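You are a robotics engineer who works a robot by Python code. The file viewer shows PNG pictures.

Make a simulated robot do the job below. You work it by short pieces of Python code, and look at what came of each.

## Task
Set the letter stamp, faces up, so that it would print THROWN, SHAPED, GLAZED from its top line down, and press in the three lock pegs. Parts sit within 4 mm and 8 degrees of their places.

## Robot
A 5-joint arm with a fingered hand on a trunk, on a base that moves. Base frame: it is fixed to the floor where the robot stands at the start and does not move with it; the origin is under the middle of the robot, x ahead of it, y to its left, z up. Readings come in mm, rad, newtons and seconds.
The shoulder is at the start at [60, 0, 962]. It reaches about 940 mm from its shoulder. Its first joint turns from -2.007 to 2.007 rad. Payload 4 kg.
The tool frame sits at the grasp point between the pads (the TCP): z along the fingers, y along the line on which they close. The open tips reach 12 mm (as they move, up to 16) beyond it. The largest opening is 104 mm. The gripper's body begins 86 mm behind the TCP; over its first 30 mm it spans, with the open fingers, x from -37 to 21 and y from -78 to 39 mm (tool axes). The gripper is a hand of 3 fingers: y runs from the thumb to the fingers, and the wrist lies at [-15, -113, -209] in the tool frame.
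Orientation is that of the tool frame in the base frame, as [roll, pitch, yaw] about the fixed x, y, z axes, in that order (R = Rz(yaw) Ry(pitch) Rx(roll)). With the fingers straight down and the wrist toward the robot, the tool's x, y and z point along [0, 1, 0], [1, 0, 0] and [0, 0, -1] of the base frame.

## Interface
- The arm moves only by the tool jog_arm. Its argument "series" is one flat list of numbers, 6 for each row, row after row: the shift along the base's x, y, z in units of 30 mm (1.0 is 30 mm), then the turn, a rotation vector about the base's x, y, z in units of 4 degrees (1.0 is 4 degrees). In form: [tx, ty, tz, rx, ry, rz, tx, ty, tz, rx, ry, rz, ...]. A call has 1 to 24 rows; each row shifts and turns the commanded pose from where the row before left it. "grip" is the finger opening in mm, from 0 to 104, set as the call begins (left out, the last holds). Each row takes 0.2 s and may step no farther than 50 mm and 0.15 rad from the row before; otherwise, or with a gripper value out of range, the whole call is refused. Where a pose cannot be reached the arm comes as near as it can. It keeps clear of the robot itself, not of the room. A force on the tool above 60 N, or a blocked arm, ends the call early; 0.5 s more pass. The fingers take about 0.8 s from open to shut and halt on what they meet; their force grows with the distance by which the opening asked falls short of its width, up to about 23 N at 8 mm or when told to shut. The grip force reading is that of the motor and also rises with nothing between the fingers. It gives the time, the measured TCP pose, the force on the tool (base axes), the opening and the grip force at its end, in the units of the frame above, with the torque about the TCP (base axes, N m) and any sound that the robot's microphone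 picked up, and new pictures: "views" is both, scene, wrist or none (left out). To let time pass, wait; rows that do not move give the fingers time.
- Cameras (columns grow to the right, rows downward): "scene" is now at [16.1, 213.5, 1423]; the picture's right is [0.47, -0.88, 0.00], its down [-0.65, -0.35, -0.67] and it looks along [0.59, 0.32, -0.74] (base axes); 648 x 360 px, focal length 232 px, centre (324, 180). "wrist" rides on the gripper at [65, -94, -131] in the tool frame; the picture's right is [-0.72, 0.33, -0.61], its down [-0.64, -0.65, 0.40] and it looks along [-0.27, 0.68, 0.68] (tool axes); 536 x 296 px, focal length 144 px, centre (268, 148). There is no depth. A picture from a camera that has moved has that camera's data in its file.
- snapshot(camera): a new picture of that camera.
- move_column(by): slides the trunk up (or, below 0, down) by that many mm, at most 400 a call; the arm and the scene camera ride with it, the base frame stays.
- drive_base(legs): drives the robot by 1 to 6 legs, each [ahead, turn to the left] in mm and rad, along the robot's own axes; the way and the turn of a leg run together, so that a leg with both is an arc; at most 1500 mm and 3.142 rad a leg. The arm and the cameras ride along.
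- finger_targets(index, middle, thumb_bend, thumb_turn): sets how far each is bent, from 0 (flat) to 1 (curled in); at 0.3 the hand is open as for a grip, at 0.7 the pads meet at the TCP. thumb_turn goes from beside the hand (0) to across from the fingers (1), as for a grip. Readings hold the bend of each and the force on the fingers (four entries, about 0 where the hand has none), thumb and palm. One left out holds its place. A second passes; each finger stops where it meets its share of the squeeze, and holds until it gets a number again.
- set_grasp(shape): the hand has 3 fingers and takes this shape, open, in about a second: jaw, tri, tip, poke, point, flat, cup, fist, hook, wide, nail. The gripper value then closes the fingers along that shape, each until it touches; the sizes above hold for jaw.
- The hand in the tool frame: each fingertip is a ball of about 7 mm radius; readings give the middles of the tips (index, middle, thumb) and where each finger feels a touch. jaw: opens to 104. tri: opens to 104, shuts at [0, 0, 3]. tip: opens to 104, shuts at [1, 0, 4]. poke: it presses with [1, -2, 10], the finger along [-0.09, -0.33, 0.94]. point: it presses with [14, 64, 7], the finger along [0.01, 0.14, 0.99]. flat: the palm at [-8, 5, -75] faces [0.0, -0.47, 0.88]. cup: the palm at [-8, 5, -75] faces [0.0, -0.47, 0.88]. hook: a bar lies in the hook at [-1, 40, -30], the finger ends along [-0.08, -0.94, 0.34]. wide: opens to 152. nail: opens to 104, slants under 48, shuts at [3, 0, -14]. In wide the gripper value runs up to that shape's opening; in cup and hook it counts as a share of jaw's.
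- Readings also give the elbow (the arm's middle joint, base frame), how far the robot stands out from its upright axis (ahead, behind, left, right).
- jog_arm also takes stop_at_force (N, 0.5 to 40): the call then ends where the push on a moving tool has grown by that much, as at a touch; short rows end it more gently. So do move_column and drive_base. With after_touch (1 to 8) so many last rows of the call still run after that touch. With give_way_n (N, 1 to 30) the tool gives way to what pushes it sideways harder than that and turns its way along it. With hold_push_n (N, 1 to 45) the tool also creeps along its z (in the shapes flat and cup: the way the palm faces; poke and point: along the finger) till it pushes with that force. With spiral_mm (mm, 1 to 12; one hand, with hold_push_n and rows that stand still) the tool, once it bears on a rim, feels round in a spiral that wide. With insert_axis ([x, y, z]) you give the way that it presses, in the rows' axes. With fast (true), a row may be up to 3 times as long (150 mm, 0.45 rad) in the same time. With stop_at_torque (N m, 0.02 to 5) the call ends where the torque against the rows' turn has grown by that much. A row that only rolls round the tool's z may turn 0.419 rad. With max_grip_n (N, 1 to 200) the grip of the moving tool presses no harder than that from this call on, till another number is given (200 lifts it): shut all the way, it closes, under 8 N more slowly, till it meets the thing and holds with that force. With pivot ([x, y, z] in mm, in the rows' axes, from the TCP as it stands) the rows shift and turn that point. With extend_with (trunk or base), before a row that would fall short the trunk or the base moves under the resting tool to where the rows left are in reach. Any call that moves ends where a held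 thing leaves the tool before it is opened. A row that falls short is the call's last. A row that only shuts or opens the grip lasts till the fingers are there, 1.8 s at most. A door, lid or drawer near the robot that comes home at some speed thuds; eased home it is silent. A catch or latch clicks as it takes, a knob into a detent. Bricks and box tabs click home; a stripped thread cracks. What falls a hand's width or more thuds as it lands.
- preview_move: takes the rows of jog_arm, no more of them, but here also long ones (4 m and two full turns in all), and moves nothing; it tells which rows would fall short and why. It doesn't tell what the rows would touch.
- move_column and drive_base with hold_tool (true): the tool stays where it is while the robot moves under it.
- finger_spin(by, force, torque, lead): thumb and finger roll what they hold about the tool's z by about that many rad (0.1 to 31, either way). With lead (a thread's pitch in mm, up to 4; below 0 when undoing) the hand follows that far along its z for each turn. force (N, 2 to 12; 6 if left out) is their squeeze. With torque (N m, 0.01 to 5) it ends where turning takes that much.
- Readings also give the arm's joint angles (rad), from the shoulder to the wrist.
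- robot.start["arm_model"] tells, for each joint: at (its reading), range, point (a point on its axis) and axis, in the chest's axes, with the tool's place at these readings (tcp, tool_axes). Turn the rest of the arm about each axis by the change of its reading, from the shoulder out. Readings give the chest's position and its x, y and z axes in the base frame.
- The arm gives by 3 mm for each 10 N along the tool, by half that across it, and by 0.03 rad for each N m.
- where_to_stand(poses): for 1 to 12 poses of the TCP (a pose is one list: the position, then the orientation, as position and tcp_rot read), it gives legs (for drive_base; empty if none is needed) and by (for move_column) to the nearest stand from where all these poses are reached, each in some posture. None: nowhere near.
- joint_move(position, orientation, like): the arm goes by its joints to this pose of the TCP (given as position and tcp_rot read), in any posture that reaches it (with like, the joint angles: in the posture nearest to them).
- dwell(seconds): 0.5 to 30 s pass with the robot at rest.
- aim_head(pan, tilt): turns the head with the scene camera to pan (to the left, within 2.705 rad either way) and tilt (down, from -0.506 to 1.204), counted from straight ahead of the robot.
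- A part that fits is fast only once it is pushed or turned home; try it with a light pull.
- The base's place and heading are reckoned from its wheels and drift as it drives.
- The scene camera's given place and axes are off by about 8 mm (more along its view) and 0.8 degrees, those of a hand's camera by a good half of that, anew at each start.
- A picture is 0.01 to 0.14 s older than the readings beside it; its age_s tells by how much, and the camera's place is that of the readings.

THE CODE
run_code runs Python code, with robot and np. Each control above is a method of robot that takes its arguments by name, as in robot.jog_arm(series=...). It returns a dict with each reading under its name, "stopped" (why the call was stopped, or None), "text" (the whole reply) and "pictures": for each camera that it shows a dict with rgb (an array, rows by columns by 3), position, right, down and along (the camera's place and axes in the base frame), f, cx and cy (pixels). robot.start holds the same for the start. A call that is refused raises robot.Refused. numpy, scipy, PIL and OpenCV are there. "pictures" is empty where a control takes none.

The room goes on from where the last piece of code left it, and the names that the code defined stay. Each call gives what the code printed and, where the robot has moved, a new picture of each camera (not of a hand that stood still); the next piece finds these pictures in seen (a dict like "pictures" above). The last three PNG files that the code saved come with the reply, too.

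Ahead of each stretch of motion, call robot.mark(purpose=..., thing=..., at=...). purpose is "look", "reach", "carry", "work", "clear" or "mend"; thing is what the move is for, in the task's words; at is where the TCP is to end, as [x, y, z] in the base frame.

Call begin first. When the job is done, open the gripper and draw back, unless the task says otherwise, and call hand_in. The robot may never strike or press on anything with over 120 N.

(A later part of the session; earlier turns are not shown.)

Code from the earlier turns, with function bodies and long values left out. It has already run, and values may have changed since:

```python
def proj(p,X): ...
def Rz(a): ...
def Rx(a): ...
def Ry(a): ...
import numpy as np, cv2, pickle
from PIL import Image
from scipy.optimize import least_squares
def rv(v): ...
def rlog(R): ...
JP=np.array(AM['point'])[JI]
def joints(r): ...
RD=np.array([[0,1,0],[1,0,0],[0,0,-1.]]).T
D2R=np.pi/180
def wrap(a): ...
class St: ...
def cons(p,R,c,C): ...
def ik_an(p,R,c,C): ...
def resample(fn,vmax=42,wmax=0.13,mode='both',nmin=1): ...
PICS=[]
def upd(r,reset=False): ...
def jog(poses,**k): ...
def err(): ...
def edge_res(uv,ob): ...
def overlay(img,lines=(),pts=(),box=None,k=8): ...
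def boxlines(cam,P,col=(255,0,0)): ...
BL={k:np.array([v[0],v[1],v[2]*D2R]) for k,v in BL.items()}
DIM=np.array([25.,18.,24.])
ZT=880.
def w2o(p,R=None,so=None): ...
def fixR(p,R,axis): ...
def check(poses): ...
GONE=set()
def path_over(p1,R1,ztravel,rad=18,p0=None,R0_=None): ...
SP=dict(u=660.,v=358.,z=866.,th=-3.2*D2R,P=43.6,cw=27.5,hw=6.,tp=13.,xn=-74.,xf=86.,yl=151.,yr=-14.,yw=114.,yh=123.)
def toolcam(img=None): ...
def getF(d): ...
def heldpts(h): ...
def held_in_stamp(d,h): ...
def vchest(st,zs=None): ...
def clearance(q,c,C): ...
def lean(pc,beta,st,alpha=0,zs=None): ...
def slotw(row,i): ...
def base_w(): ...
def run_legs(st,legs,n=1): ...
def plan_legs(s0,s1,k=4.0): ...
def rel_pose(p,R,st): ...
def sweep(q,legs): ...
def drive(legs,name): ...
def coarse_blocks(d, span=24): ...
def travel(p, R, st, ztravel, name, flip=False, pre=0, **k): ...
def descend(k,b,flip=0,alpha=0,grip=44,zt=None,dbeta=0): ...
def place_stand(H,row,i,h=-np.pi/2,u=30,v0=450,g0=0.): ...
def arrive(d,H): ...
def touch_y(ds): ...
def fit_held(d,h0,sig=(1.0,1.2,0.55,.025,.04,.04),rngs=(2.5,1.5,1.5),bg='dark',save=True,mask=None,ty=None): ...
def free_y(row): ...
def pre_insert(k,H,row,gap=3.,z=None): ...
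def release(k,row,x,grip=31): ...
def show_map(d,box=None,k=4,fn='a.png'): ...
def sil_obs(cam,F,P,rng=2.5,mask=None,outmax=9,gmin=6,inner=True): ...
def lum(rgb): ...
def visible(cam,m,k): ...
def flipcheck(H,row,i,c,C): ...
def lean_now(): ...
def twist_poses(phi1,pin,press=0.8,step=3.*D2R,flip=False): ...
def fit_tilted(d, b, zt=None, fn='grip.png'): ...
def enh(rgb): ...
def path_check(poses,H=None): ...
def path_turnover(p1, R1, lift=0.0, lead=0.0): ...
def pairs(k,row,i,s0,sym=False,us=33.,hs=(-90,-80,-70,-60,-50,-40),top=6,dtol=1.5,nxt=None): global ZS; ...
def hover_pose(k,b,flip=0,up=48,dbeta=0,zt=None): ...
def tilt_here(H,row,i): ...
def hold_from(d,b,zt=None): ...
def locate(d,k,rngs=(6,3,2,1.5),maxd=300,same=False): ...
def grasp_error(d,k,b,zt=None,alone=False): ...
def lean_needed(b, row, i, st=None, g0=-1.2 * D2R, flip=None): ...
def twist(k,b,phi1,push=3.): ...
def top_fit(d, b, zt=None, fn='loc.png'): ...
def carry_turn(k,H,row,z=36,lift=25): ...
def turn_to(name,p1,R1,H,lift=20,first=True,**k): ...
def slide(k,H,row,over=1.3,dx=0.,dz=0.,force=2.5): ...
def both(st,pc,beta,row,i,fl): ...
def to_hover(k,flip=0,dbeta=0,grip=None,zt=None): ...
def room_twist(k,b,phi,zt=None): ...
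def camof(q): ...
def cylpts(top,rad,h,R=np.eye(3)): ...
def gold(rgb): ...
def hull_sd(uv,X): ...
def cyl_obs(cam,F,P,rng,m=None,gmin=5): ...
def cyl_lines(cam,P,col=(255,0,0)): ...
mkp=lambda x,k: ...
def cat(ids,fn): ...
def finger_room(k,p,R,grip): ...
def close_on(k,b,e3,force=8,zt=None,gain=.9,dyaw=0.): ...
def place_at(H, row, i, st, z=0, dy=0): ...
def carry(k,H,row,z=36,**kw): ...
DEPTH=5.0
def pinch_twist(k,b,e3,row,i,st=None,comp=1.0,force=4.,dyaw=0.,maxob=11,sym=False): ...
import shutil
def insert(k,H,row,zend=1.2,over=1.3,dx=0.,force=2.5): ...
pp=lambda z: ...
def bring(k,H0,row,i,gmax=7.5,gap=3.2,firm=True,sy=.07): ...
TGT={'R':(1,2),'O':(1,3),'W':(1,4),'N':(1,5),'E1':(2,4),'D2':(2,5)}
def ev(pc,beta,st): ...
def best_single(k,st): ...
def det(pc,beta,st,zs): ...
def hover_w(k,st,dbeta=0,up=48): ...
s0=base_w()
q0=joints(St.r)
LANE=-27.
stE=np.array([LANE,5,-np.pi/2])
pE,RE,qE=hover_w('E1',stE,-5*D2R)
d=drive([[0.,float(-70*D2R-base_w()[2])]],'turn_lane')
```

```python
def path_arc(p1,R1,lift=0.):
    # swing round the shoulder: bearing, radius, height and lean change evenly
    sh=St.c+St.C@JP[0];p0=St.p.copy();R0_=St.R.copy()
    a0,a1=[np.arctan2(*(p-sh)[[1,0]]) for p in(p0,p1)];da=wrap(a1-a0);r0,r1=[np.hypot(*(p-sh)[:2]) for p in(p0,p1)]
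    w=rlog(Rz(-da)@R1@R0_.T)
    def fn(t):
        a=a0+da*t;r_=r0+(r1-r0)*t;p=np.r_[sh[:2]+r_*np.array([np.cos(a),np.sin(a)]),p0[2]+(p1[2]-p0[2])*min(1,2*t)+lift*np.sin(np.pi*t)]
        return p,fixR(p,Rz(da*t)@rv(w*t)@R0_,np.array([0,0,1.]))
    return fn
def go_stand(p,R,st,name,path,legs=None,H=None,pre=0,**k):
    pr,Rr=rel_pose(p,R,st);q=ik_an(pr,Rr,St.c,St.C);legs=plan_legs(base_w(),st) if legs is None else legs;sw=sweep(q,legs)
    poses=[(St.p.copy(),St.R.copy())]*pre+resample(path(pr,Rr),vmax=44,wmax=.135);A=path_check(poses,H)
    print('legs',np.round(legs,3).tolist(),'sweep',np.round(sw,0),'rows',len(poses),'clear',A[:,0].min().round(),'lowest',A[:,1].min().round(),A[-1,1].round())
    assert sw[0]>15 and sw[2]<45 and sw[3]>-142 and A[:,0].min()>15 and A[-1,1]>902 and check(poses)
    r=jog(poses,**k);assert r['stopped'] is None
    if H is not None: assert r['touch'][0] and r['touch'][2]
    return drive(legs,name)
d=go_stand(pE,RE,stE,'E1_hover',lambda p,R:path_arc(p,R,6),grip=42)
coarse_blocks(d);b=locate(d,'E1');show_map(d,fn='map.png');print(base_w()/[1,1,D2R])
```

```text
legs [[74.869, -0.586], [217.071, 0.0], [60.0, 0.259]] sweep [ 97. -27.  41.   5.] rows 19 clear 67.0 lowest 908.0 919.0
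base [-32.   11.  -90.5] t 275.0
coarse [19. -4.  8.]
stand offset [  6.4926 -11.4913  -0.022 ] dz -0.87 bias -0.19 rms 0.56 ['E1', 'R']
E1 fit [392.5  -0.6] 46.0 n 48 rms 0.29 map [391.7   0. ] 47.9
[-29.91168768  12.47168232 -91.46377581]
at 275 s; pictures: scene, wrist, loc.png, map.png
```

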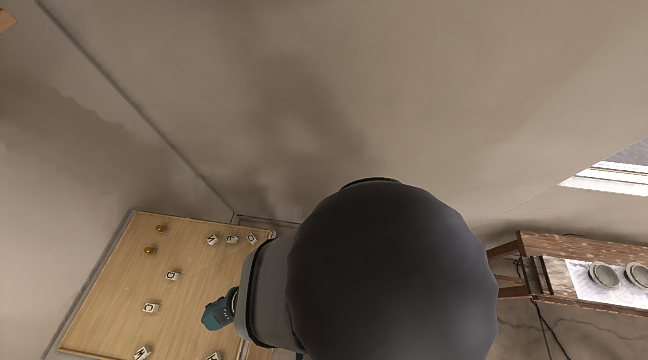

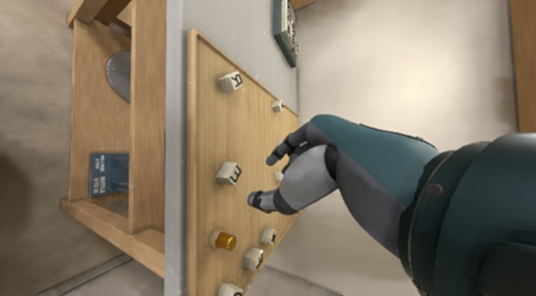

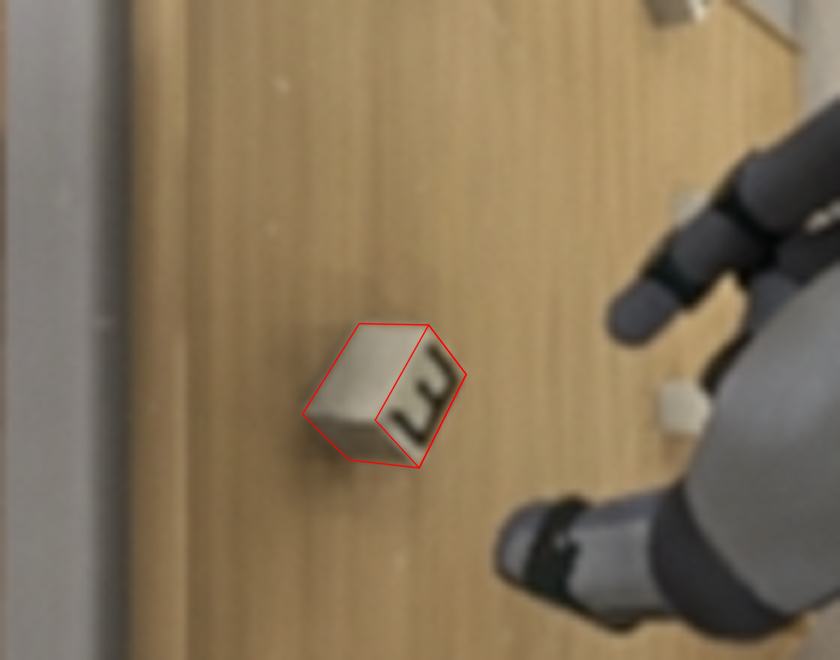

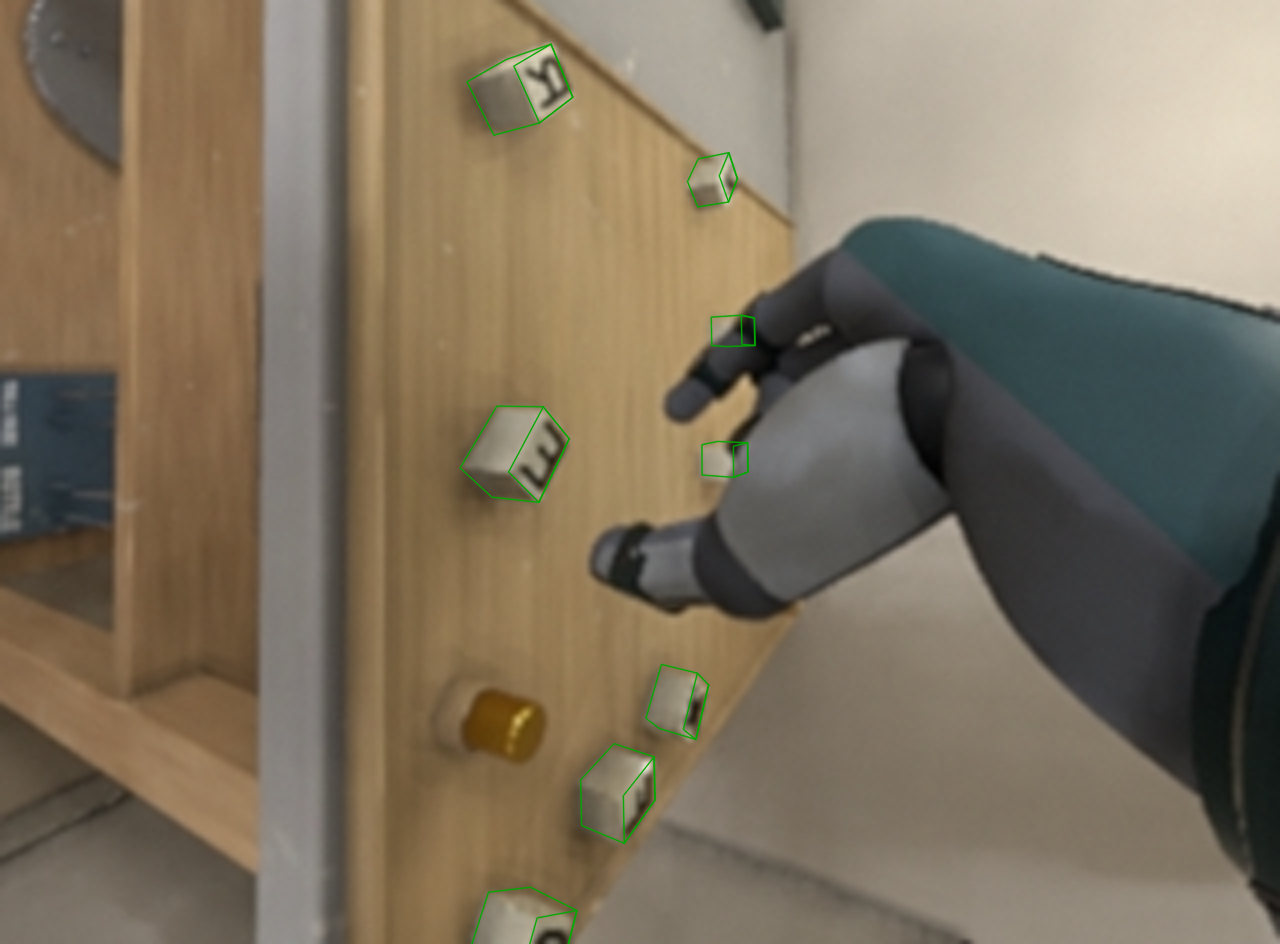

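```python
r=upd(robot.aim_head(pan=1.4,tilt=1.15))
BL['E1']=b.copy();DEPTH=4.5
d=descend('E1',b,grip=42,dbeta=-4*D2R,zt=ZT+.6)
b,e3=grasp_error(d,'E1',b);print(joints(d['r']),np.array(lean_now())/D2R)
```

```text
read-cmd [-0.1  1.8 -2.4] [ 0.0025  0.0022 -0.0014] fk-cmd [-0.2  1.6 -2.3] [ 0.0037  0.0013 -0.0007]
stand offset [  7.6564 -11.6342  -0.021 ] dz 0.1 bias -0.43 rms 0.48 ['E1', 'R']
E1 fit [392.9  -1.3] 48.1 n 37 rms 0.56 map [392.5  -0.6] 46.0
pinch error (along, across, up) [-2.44 -0.45  0.72] yaw 6.4 n 38 rms 0.59
[-1.747  0.541  2.492 -0.7   -0.761] [-29.90104514  -0.12137734  64.84481025]
at 278 s; pictures: scene, wrist, loc.png
```

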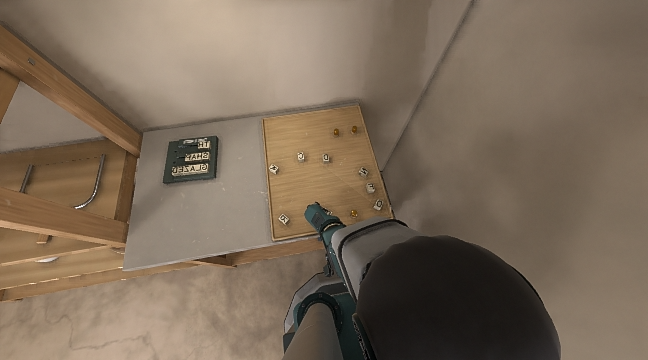

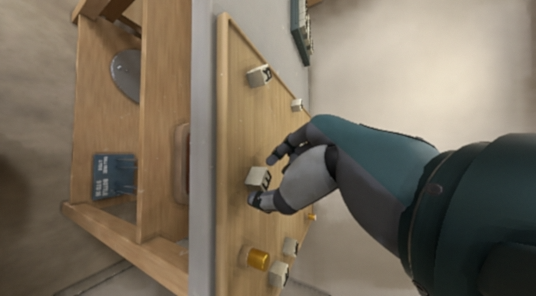

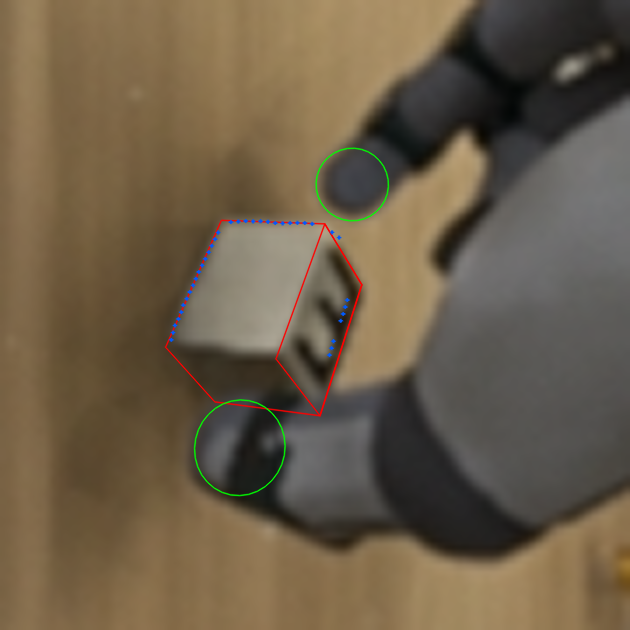

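```python
e3=e3*np.array([.7,.7,1.])
stP=np.array([LANE,405,-np.pi/2])
d,b3,H0=pinch_twist('E1',b,e3,2,4,st=stP,comp=2.5,force=3.8)
place_at(H0,2,4,stP)
```

```text
t 278.8 width 21.4 forces [3.5, 0.0, 0.1, 0.0, 3.4, 0.0] touch [[0.6, 13.1, 4.0], None, [-0.2, -15.0, 3.2]] F [-0.1, -0.1, -0.2]
block [392.3   3.3] 46.2 expected [392.8  -1.3] 48.4 n 13 rms 0.65
need 11.4 oblique -4.2
room at lean 11 [(60.6, 'p3'), (102.9, 'R'), (121.6, 'F')]
lean -29.9 -> 13.9 turn -57.1 rows 16
['time_s: 282.1', 'position: [363.3, 147.5, 879.9]', 'wrist_force: [0.7, 0.8, 2.9]', 'moment: [-0.01, 0.01, 0.04]', 'width: 17.2', 'finger_force: 4.1', 'finger forces: [6.6, 0.0, 0.1, 0.0, 5.5, 0.0]', 'fingertips: [[0.1, 16.8, 3.8], [-8.4, -3.3, -55.3], [0.2, -19.4, 3.7]]', 'touch: [[0.5, 12.3, 3.9], -, [-0.1, -13.6, 3.7]]'] sank 0.7
block [394.2  -4.2] -3.2 expected [392.3   3.3] -11.0 n 24 rms 0.61
top in tool [-0.29 -0.65 -1.9 ] y before grip -1.21 axis [0.2   0.979 0.047]
stand [-27. 405. -90.] tilt 2.6 q [-1.67  0.94  1.45  0.07  0.46] clear 97
at 282 s; pictures: scene, wrist, loc.png, grip.png
```

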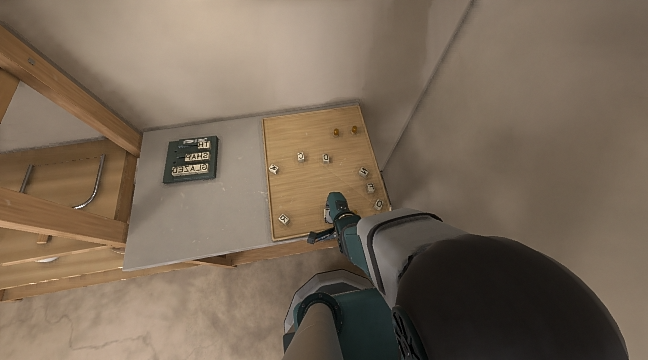

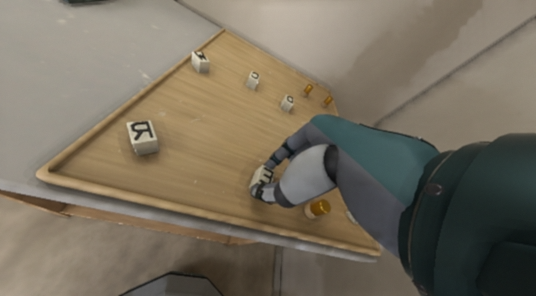

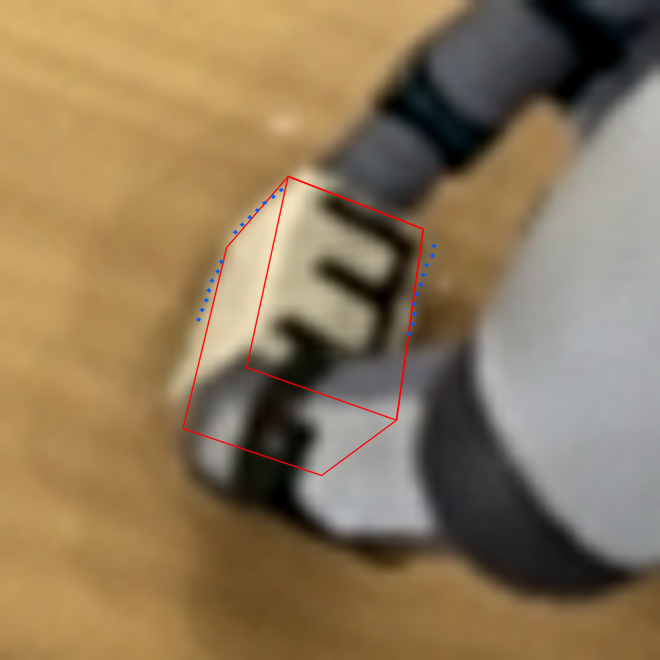

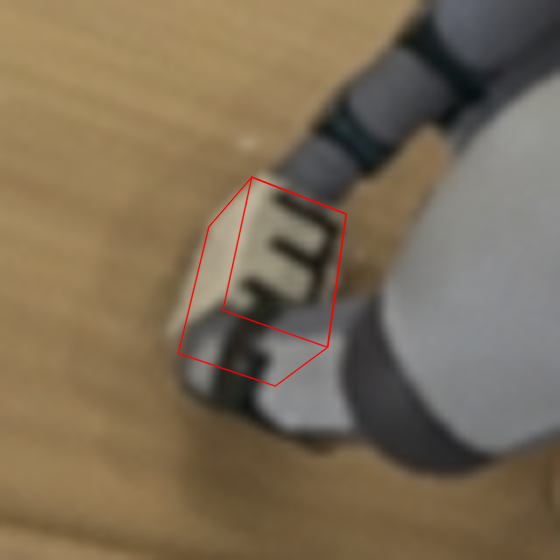

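```python
def fit_inhand(d,ob0,tilts,fn='grip.png',depth=5.5):
    # block in the pinch: free turn about the pinch line, oblique angle and place
    rgb=d['pics']['wrist']['rgb'];ct=toolcam(rgb);F,m=getF(d);t=d['r']['touch'];pin=np.array([.3,(t[0][1]+t[2][1])/2,3.5]);out=[]
    def mk(x):
        Rb=RD.T@Rx(-x[0])@Rz(-x[1])@Ry(x[5]);top=pin+[0,x[4],0]+Rb@[0,x[2],x[3]];return top+Rb@[0,0,-DIM[2]],Rb
    for t0 in tilts:
        x=np.array([t0,ob0,0,depth,0,0.]);x0=x.copy()
        for rng in(3,2,1.5,1.5):
            ob=sil_obs(ct,F,heldpts(mk(x)),rng,m)
            o=least_squares(lambda z:np.r_[edge_res(proj(ct,heldpts(mk(z))),ob),(z-x0)/[.4,.07,2,1.5,.7,.03]*.3],x,loss='soft_l1',f_scale=.3,x_scale=[.05,.05,1,1,1,.05]);x=o.x
        e=np.sqrt(np.mean(o.fun[:-6]**2));print('rel lean %.1f oblique %.1f across %.1f depth %.1f'%(x[0]/D2R,x[1]/D2R,x[2],x[3]),'n',len(ob),'rms',round(e,2));out.append((e/np.sqrt(len(ob)),x,ob))
    _,x,ob=min(out,key=lambda o:o[0]);h=mk(x)
    Image.fromarray(overlay(np.clip((rgb-25.)*1.5,0,255).astype(np.uint8),boxlines(ct,heldpts(h)),ob[:,2:4],(232,148,298,214),10)).save(fn);return h,x
Hh,xx=fit_inhand(d,-5*D2R,np.array([14,7,0,-7])*D2R);print(np.array(lean_now())/D2R)
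```

```text
rel lean 8.0 oblique -4.5 across -1.4 depth 5.9 n 29 rms 0.1
rel lean 8.0 oblique -4.5 across -1.4 depth 5.9 n 29 rms 0.1
rel lean 8.0 oblique -4.5 across -1.4 depth 5.9 n 29 rms 0.1
rel lean 7.9 oblique -4.5 across -1.4 depth 5.8 n 29 rms 0.1
[13.5823946   0.06847793  7.78514388]
at 282 s; pictures: grip.png
```

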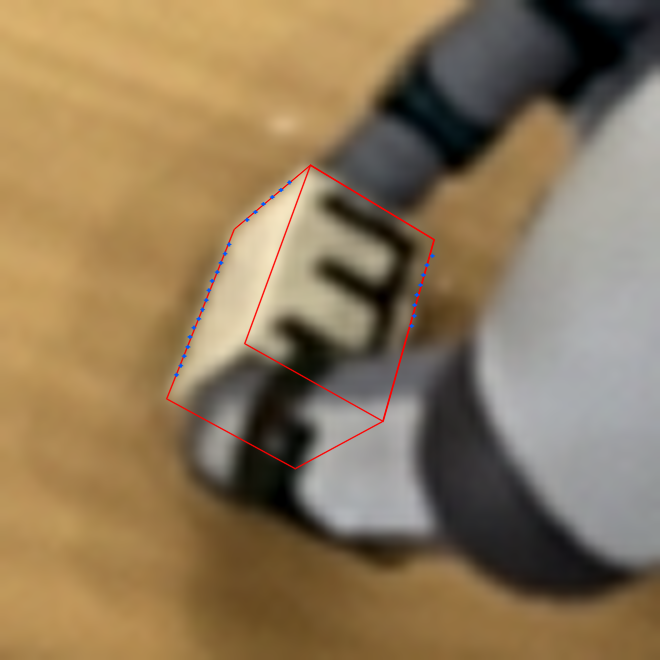

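```python
H0=Hh
def lane_legs(st):
    s0=base_w();dist=s0[1]-st[1]
    # one gentle arc that ends at the stand's v with the lane's heading
    return [[float(dist),float(st[2]-s0[2])]]
def carry_drive(k,H,row,i,g0=0.,z=40,vmin=392):
    GONE.add(k);St.off=np.zeros(3);s0=base_w()
    u=run_legs(s0,lane_legs(np.array([0,420,-np.pi/2])))[-1][0]
    _,_,st=place_stand(H,row,i,u=u,g0=g0);st[1]=max(st[1],vmin)
    p,R,g=place_at(H,row,i,st,z=z,dy=5)
    robot.mark(purpose='carry',thing='letter '+k[0],at=w2o(p-[0,0,z]).round().tolist())
    d=go_stand(p,R,st,k+'_above',lambda p,R:path_over(p,R,p[2]+3,rad=14),legs=lane_legs(st),H=H,pre=1,grip=0,max_grip_n=8)
    arrive(d,H);print(base_w()/[1,1,D2R]);return d
d=carry_drive('E1',H0,2,4,g0=0.3*D2R)
H=fit_held(d,H0,ty=touch_y(PICS[-2:]),sig=(1.0,1.2,.55,.025,.05,.04));g=tilt_here(H,2,4)
```

```text
stand [-23.3 442.4 -90. ] q [-1.62  0.93  1.44  0.11  0.24] clear 88
stand [-23.3 442.4 -90. ] tilt 0.6 q [-1.63  0.85  1.45  0.18  0.24] clear 84
legs [[-430.617, 0.026]] sweep [ 84. -28. -23.  55.] rows 11 clear 110.0 lowest 860.0 908.0
base [-23.5 445.4 -90. ] t 287.8
coarse [ 9.4  4.5 -6. ]
offset [ 3.9774 -6.6608 -0.0032] was [ 3.1564 -5.6342 -0.021 ] dz -0.3 rms 0.39 edges 7 holes 2
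touch [[-0.4, 13.1, 4.6], None, [0.4, -12.6, 3.7]] width 16.1
held at [-11.1 100.1  36.9] [ 0.8 -0.2  0.8]
[-31.67573256 439.03545653 -88.97685023]
held shift [-0.07  0.13  0.31] turn deg [ 0.8  4.  -0.3] bias 0.31 n 28 rms 0.14 bottom [-2.17 -0.72 18.95] touch y [-0.2   0.38]
tilt at place 4.8 q (array([-1.61,  0.94,  1.41,  0.12,  0.25]), 89)
at 288 s; pictures: scene, wrist, stamp.png, held.png
```

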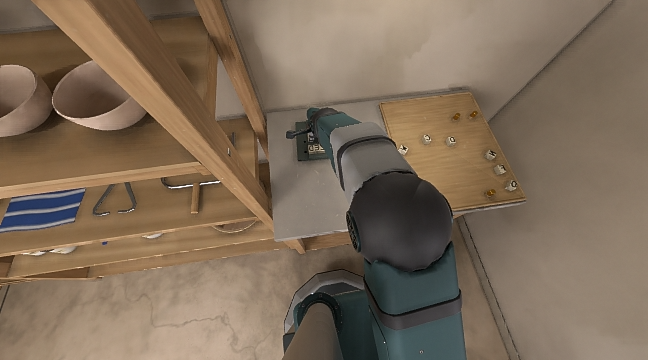

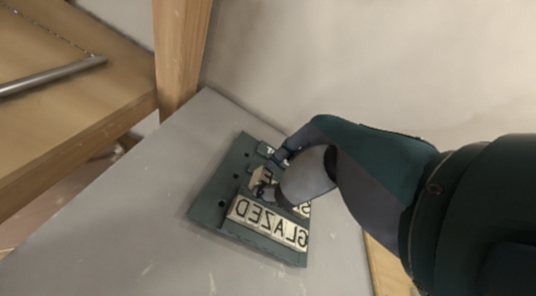

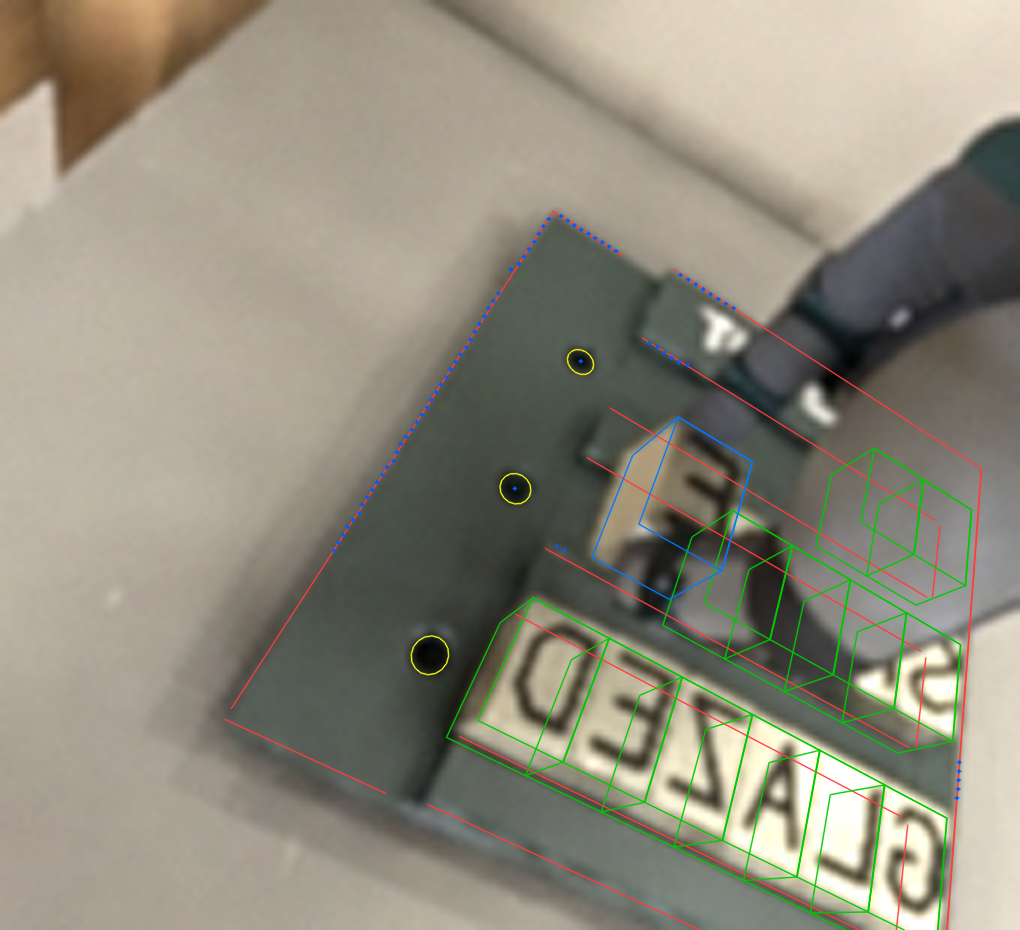

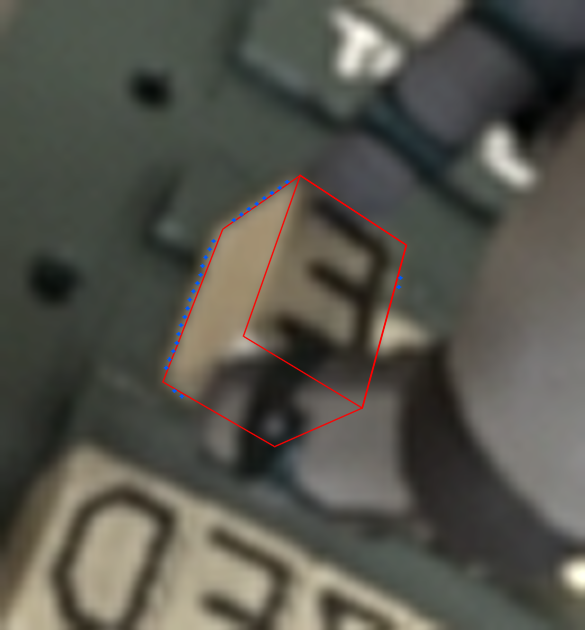

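```python
d=pre_insert('E1',H,2,gap=3.5,z=SP['hw']+4.5)
H=fit_held(d,H,ty=touch_y(PICS[-2:]));d['held']=H;print('held at',*[x.round(1) for x in held_in_stamp(d,H)])
```

```text
read-cmd [-0.   2.3  0.9] [-0.0015 -0.0004  0.0027] fk-cmd [0.  1.2 0.3] [-0.0005 -0.0012  0.0025]
offset [ 3.3838 -7.1203 -0.0035] was [ 3.9774 -6.6608 -0.0032] dz -0.13 rms 0.48 edges 8 holes 2
held at [ 0.3 92.4 12.1] [ 5.1 -0.1  0.2] aim 0.0 88.9 F [ 0.32  0.32 -0.7 ] [[0.1, 13.6, 5.4], None, [0.1, -12.7, 4.0]]
held shift [-0.29  0.41  0.36] turn deg [ 0.9  1.3 -0.2] bias 0.36 n 26 rms 0.15 bottom [-2.08 -0.57 19.33] touch y [0.35 0.38]
held at [ 0.4 92.6 11.7] [6.4 0.7 0.5]
at 289 s; pictures: scene, wrist, stamp.png, held.png
```

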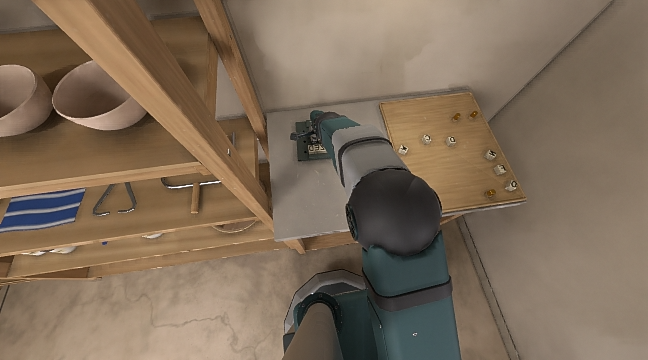

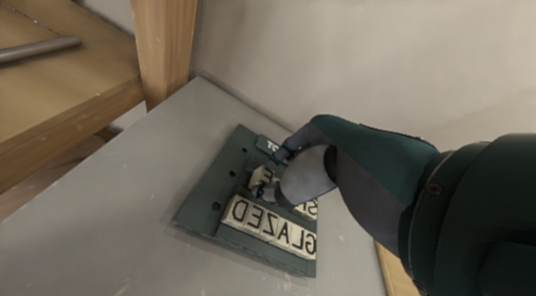

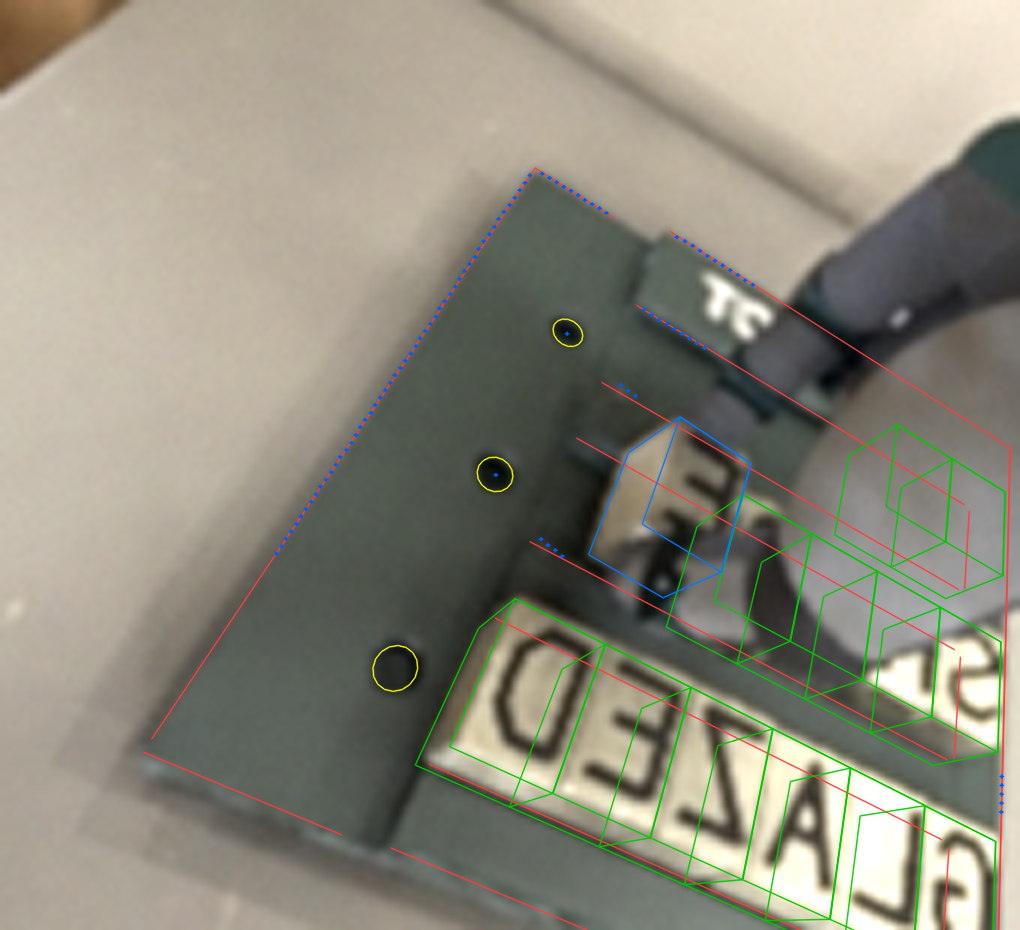

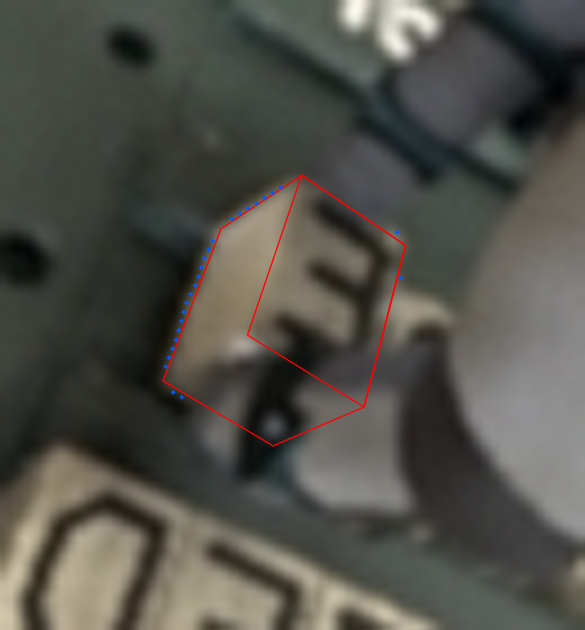

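```python
d,x=insert('E1',H,2,zend=2.0,dx=0.9,over=2.8,force=3.5)
```

```text
!! stopped in row 7: the force on the tool changed by as much as was asked; the commanded pose now lies on the row's line, as far along as the tool got ["stopped in row 7: the force on the tool changed by as much as was asked; the commanded pose now lies on the row's line, as far along as the tool got"]
offset [ 4.2904 -6.5553 -0.0017] was [ 3.3838 -7.1203 -0.0035] dz -0.29 rms 0.41 edges 9 holes 2
rows 7 held at [ 1.3 85.8  1.9] [ 6.6  0.  -0.1] aim 0.9 87.8 F [ 0.19  0.89 -0.3 ] [9.5, 0.1, 0.0, 0.1, 8.7, 0.0] [[-0.2, 13.0, 3.2], None, [0.3, -13.4, 3.0]]
at 291 s; pictures: scene, wrist, stamp.png
```

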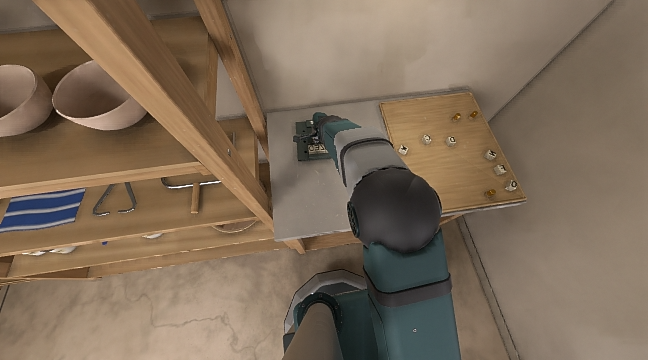

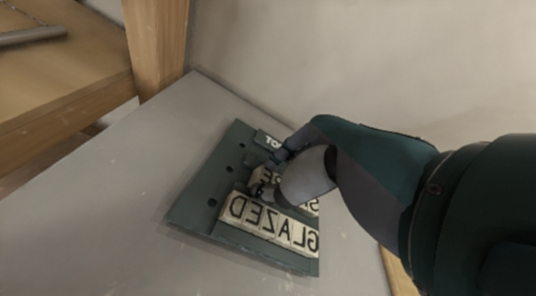

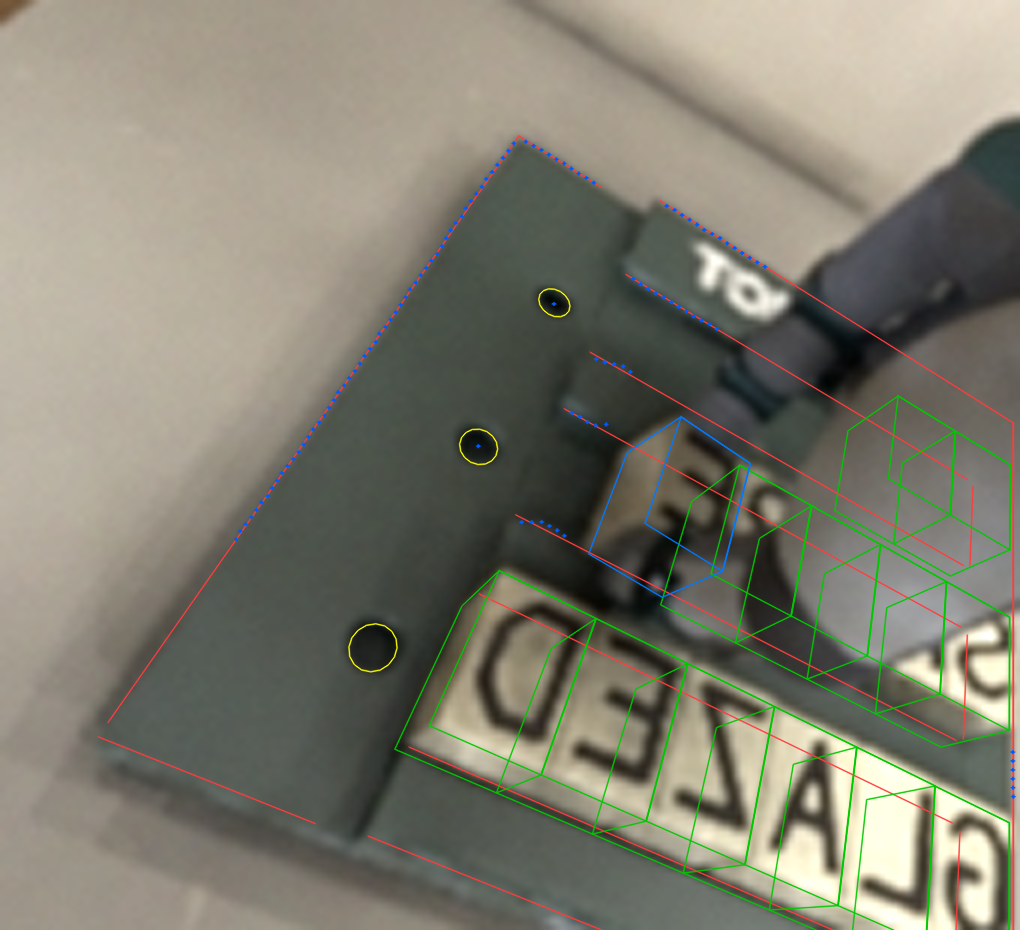

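```python
d=release('E1',2,x,grip=29.5);shutil.copy('placed.png','placed2.png')
d,b=to_hover('D2',0,dbeta=-4*D2R,grip=42);err();shutil.copy('placed2.png','placed3.png')
```

```text
{'stopped': None, 'time_s': 293.4, 'width': 28.0, 'wrist_force': [0.3, 0.4, 0.0]}
offset [ 3.2671 -6.4923 -0.0029] was [ 4.2904 -6.5553 -0.0017] dz 0.51 rms 0.5 edges 9 holes 2
E1 at [ 0.9 86.2] 1.1 n 47 was [ 0.  85.4]
lean -21.7 room {36: [(61.6, 'C'), (67.5, 'p1'), (105.3, 'N')], 44: [(62.0, 'C'), (67.5, 'p1'), (104.1, 'N')]}
rows 14 clear 98.0 lowest 916.0
stand offset [ 3.6586 -6.7441 -0.0073] dz 0.1 bias -0.03 rms 0.28 ['C', 'D2', 'N', 'W']
D2 fit [583.4 -32.7] -2.5 n 71 rms 0.44 map [583.6 -32.4] -3.0
read-cmd [0.5 0.1 0.1] [-0.002  -0.0002 -0.0005] fk-cmd [-0.4 -0.3 -0.9] [-0.0005  0.0002  0.0001]
at 297 s; pictures: scene, wrist, loc.png, map.png, placed3.png
```

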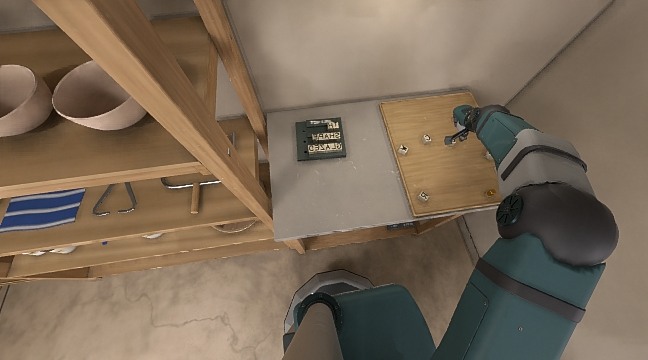

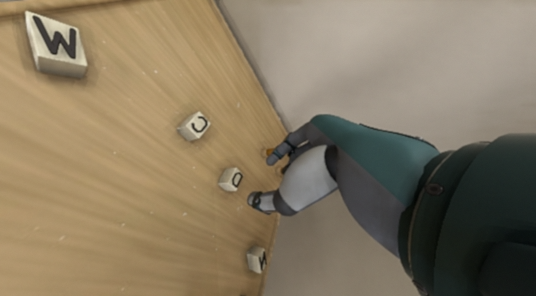

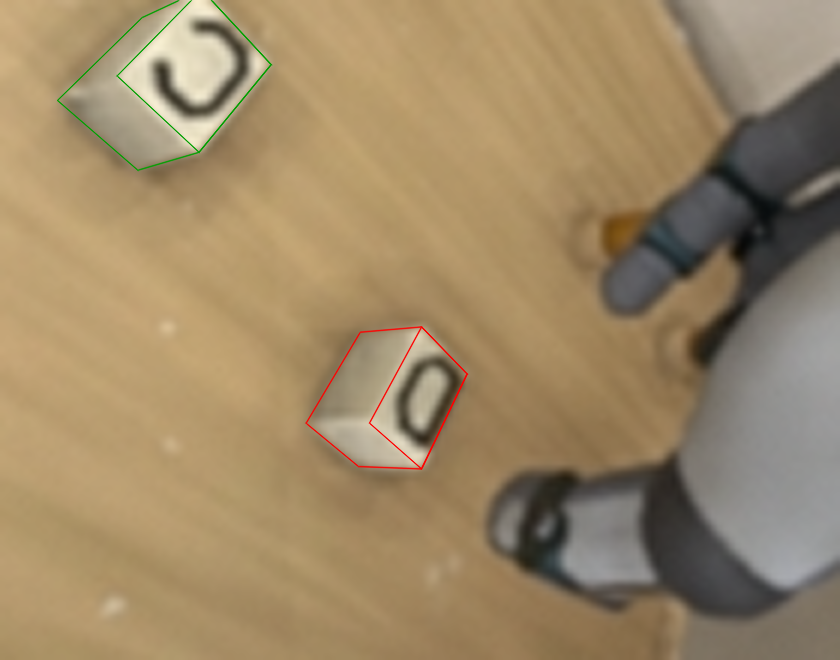

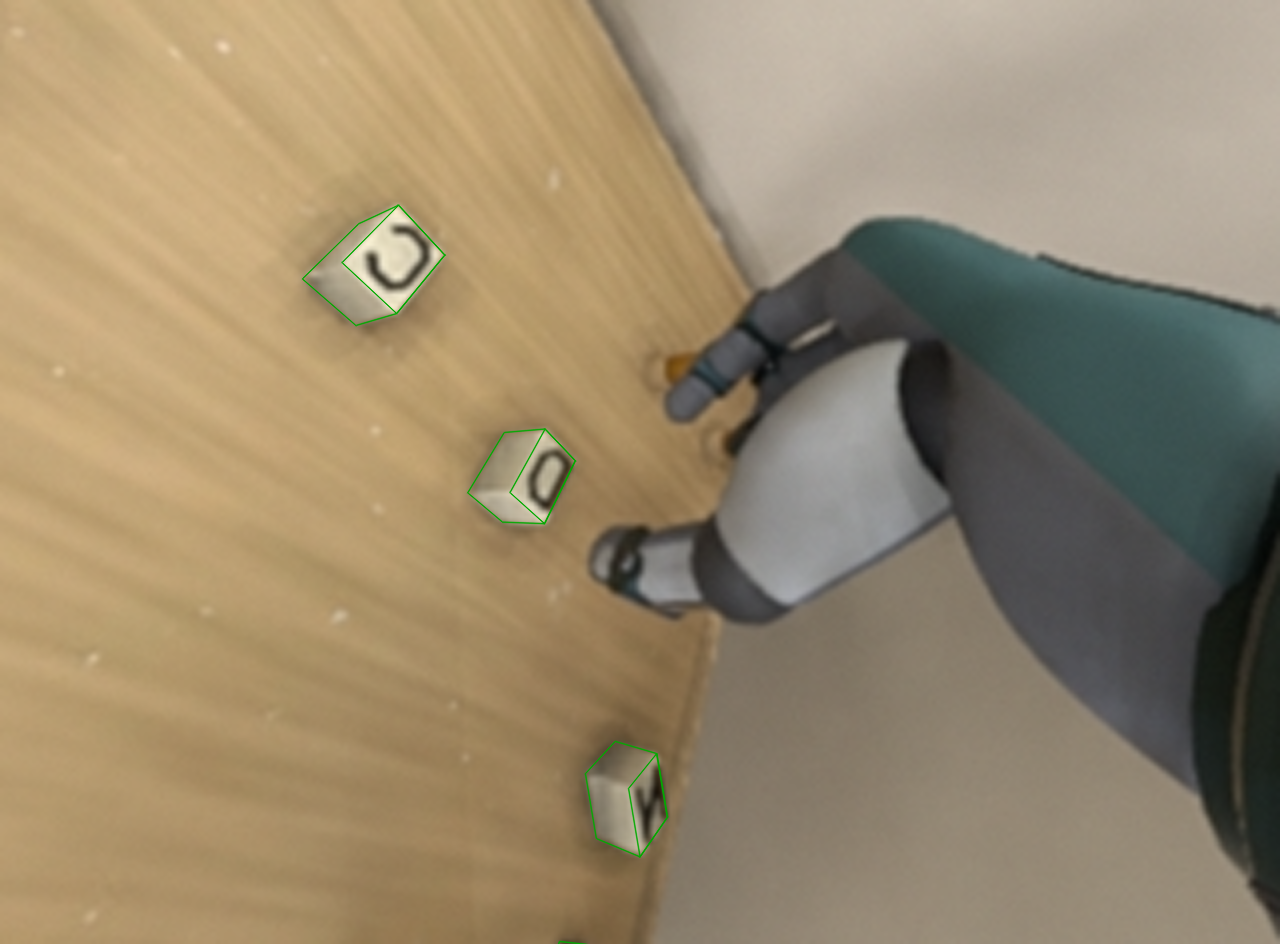

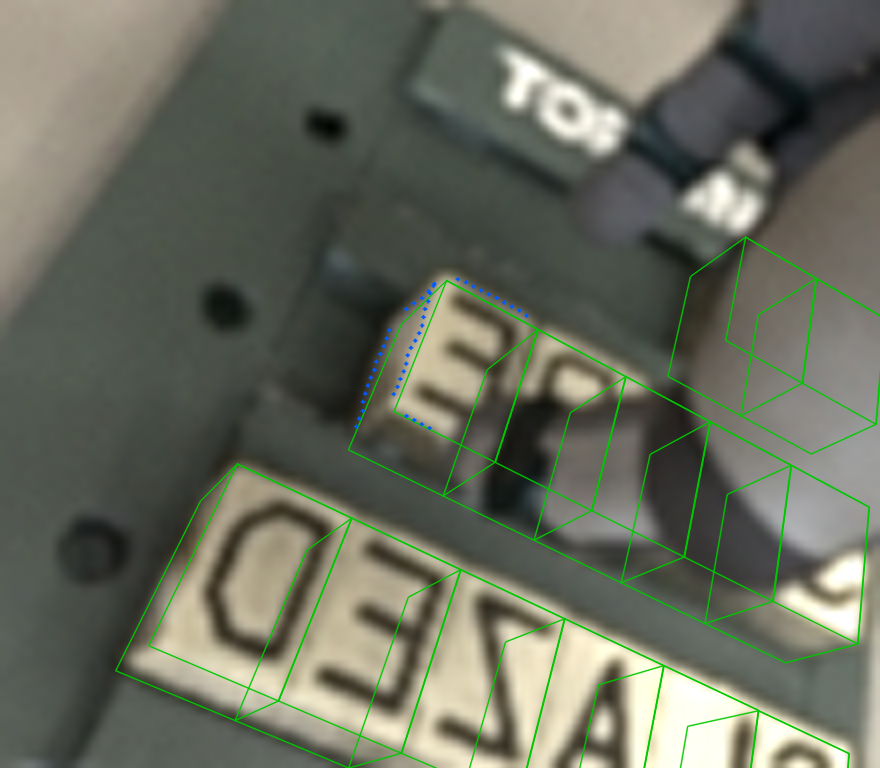

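```python
def pinch_twist(k,b,e3,row,i,st=None,comp=1.0,force=3.5,dyaw=0.,maxob=11):
    d=close_on(k,b,e3,force=force,dyaw=dyaw)
    ph,ob=lean_needed(b,row,i,st=st);ph0=lean_now()[0];print('need',round(ph/D2R,1),'oblique',round(ob/D2R,1));room_twist(k,b,ph+comp*D2R)
    t=d['r']['touch'];assert t[0] and t[2] and abs(wrap(2*ob)/2)<maxob*D2R
    ph1=ph+np.sign(ph-ph0)*comp*D2R
    d,b2=twist(k,b,ph1)
    H0,x=fit_inhand(d,ob,ph1+np.array([0,-6])*D2R*np.sign(ph-ph0));return d,b2,H0
BL['D2']=b.copy();DEPTH=4.8
d=descend('D2',b,grip=42,dbeta=-3*D2R,zt=ZT+1.)
b,e3=grasp_error(d,'D2',b);shutil.copy('loc.png','loc0.png')
assert np.linalg.norm(e3)<4
d,b3,H0=pinch_twist('D2',b,e3,2,5,comp=6.);tilt_here(H0,2,5)
```

```text
read-cmd [-0.1 -1.  -1.5] [-0.0035 -0.0016 -0.0002] fk-cmd [-0.7 -0.3 -1.8] [-0.0027 -0.0023  0.0019]
stand offset [ 4.7645 -6.4603 -0.0092] dz 0.5 bias -0.14 rms 0.33 ['C', 'D2', 'N']
D2 fit [583.5 -33.2] -2.8 n 39 rms 0.31 map [583.4 -32.7] -2.5
pinch error (along, across, up) [-0.03 -0.88  0.33] yaw 2.8 n 39 rms 0.31
t 299.4 width 24.0 forces [2.9, 0.1, 0.1, 0.1, 2.9, 0.0] touch [[0.2, 13.1, 3.6], None, [-0.1, -13.1, 2.8]] F [-0.6, 1.0, 0.7]
need 9.2 oblique -2.9
room at lean 15 [(53.5, 'C'), (74.5, 'p1'), (90.8, 'N')]
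lean -23.5 -> 15.2 turn -49.9 rows 15
['time_s: 302.5', 'position: [550.0, 188.6, 875.4]', 'wrist_force: [1.2, -0.8, 2.8]', 'moment: [-0.04, -0.02, -0.02]', 'width: 23.6', 'finger_force: 2.8', 'finger forces: [3.0, 0.0, 0.0, 0.0, 2.6, 0.1]', 'fingertips: [[0.1, 17.0, 2.5], [-8.2, -4.0, -54.5], [0.1, -18.5, 2.3]]', 'touch: [[-0.3, 12.3, 2.9], -, [0.1, -13.4, 3.1]]'] sank 4.4
rel lean 27.3 oblique -4.1 across -3.5 depth 7.0 n 28 rms 0.17
rel lean 25.9 oblique -4.6 across -3.3 depth 7.5 n 35 rms 0.15
tilt at place -16.0 q (array([-1.64,  0.95,  1.41,  0.1 ,  0.28]), 67)
at 303 s; pictures: scene, wrist, loc.png, loc0.png, grip.png
```

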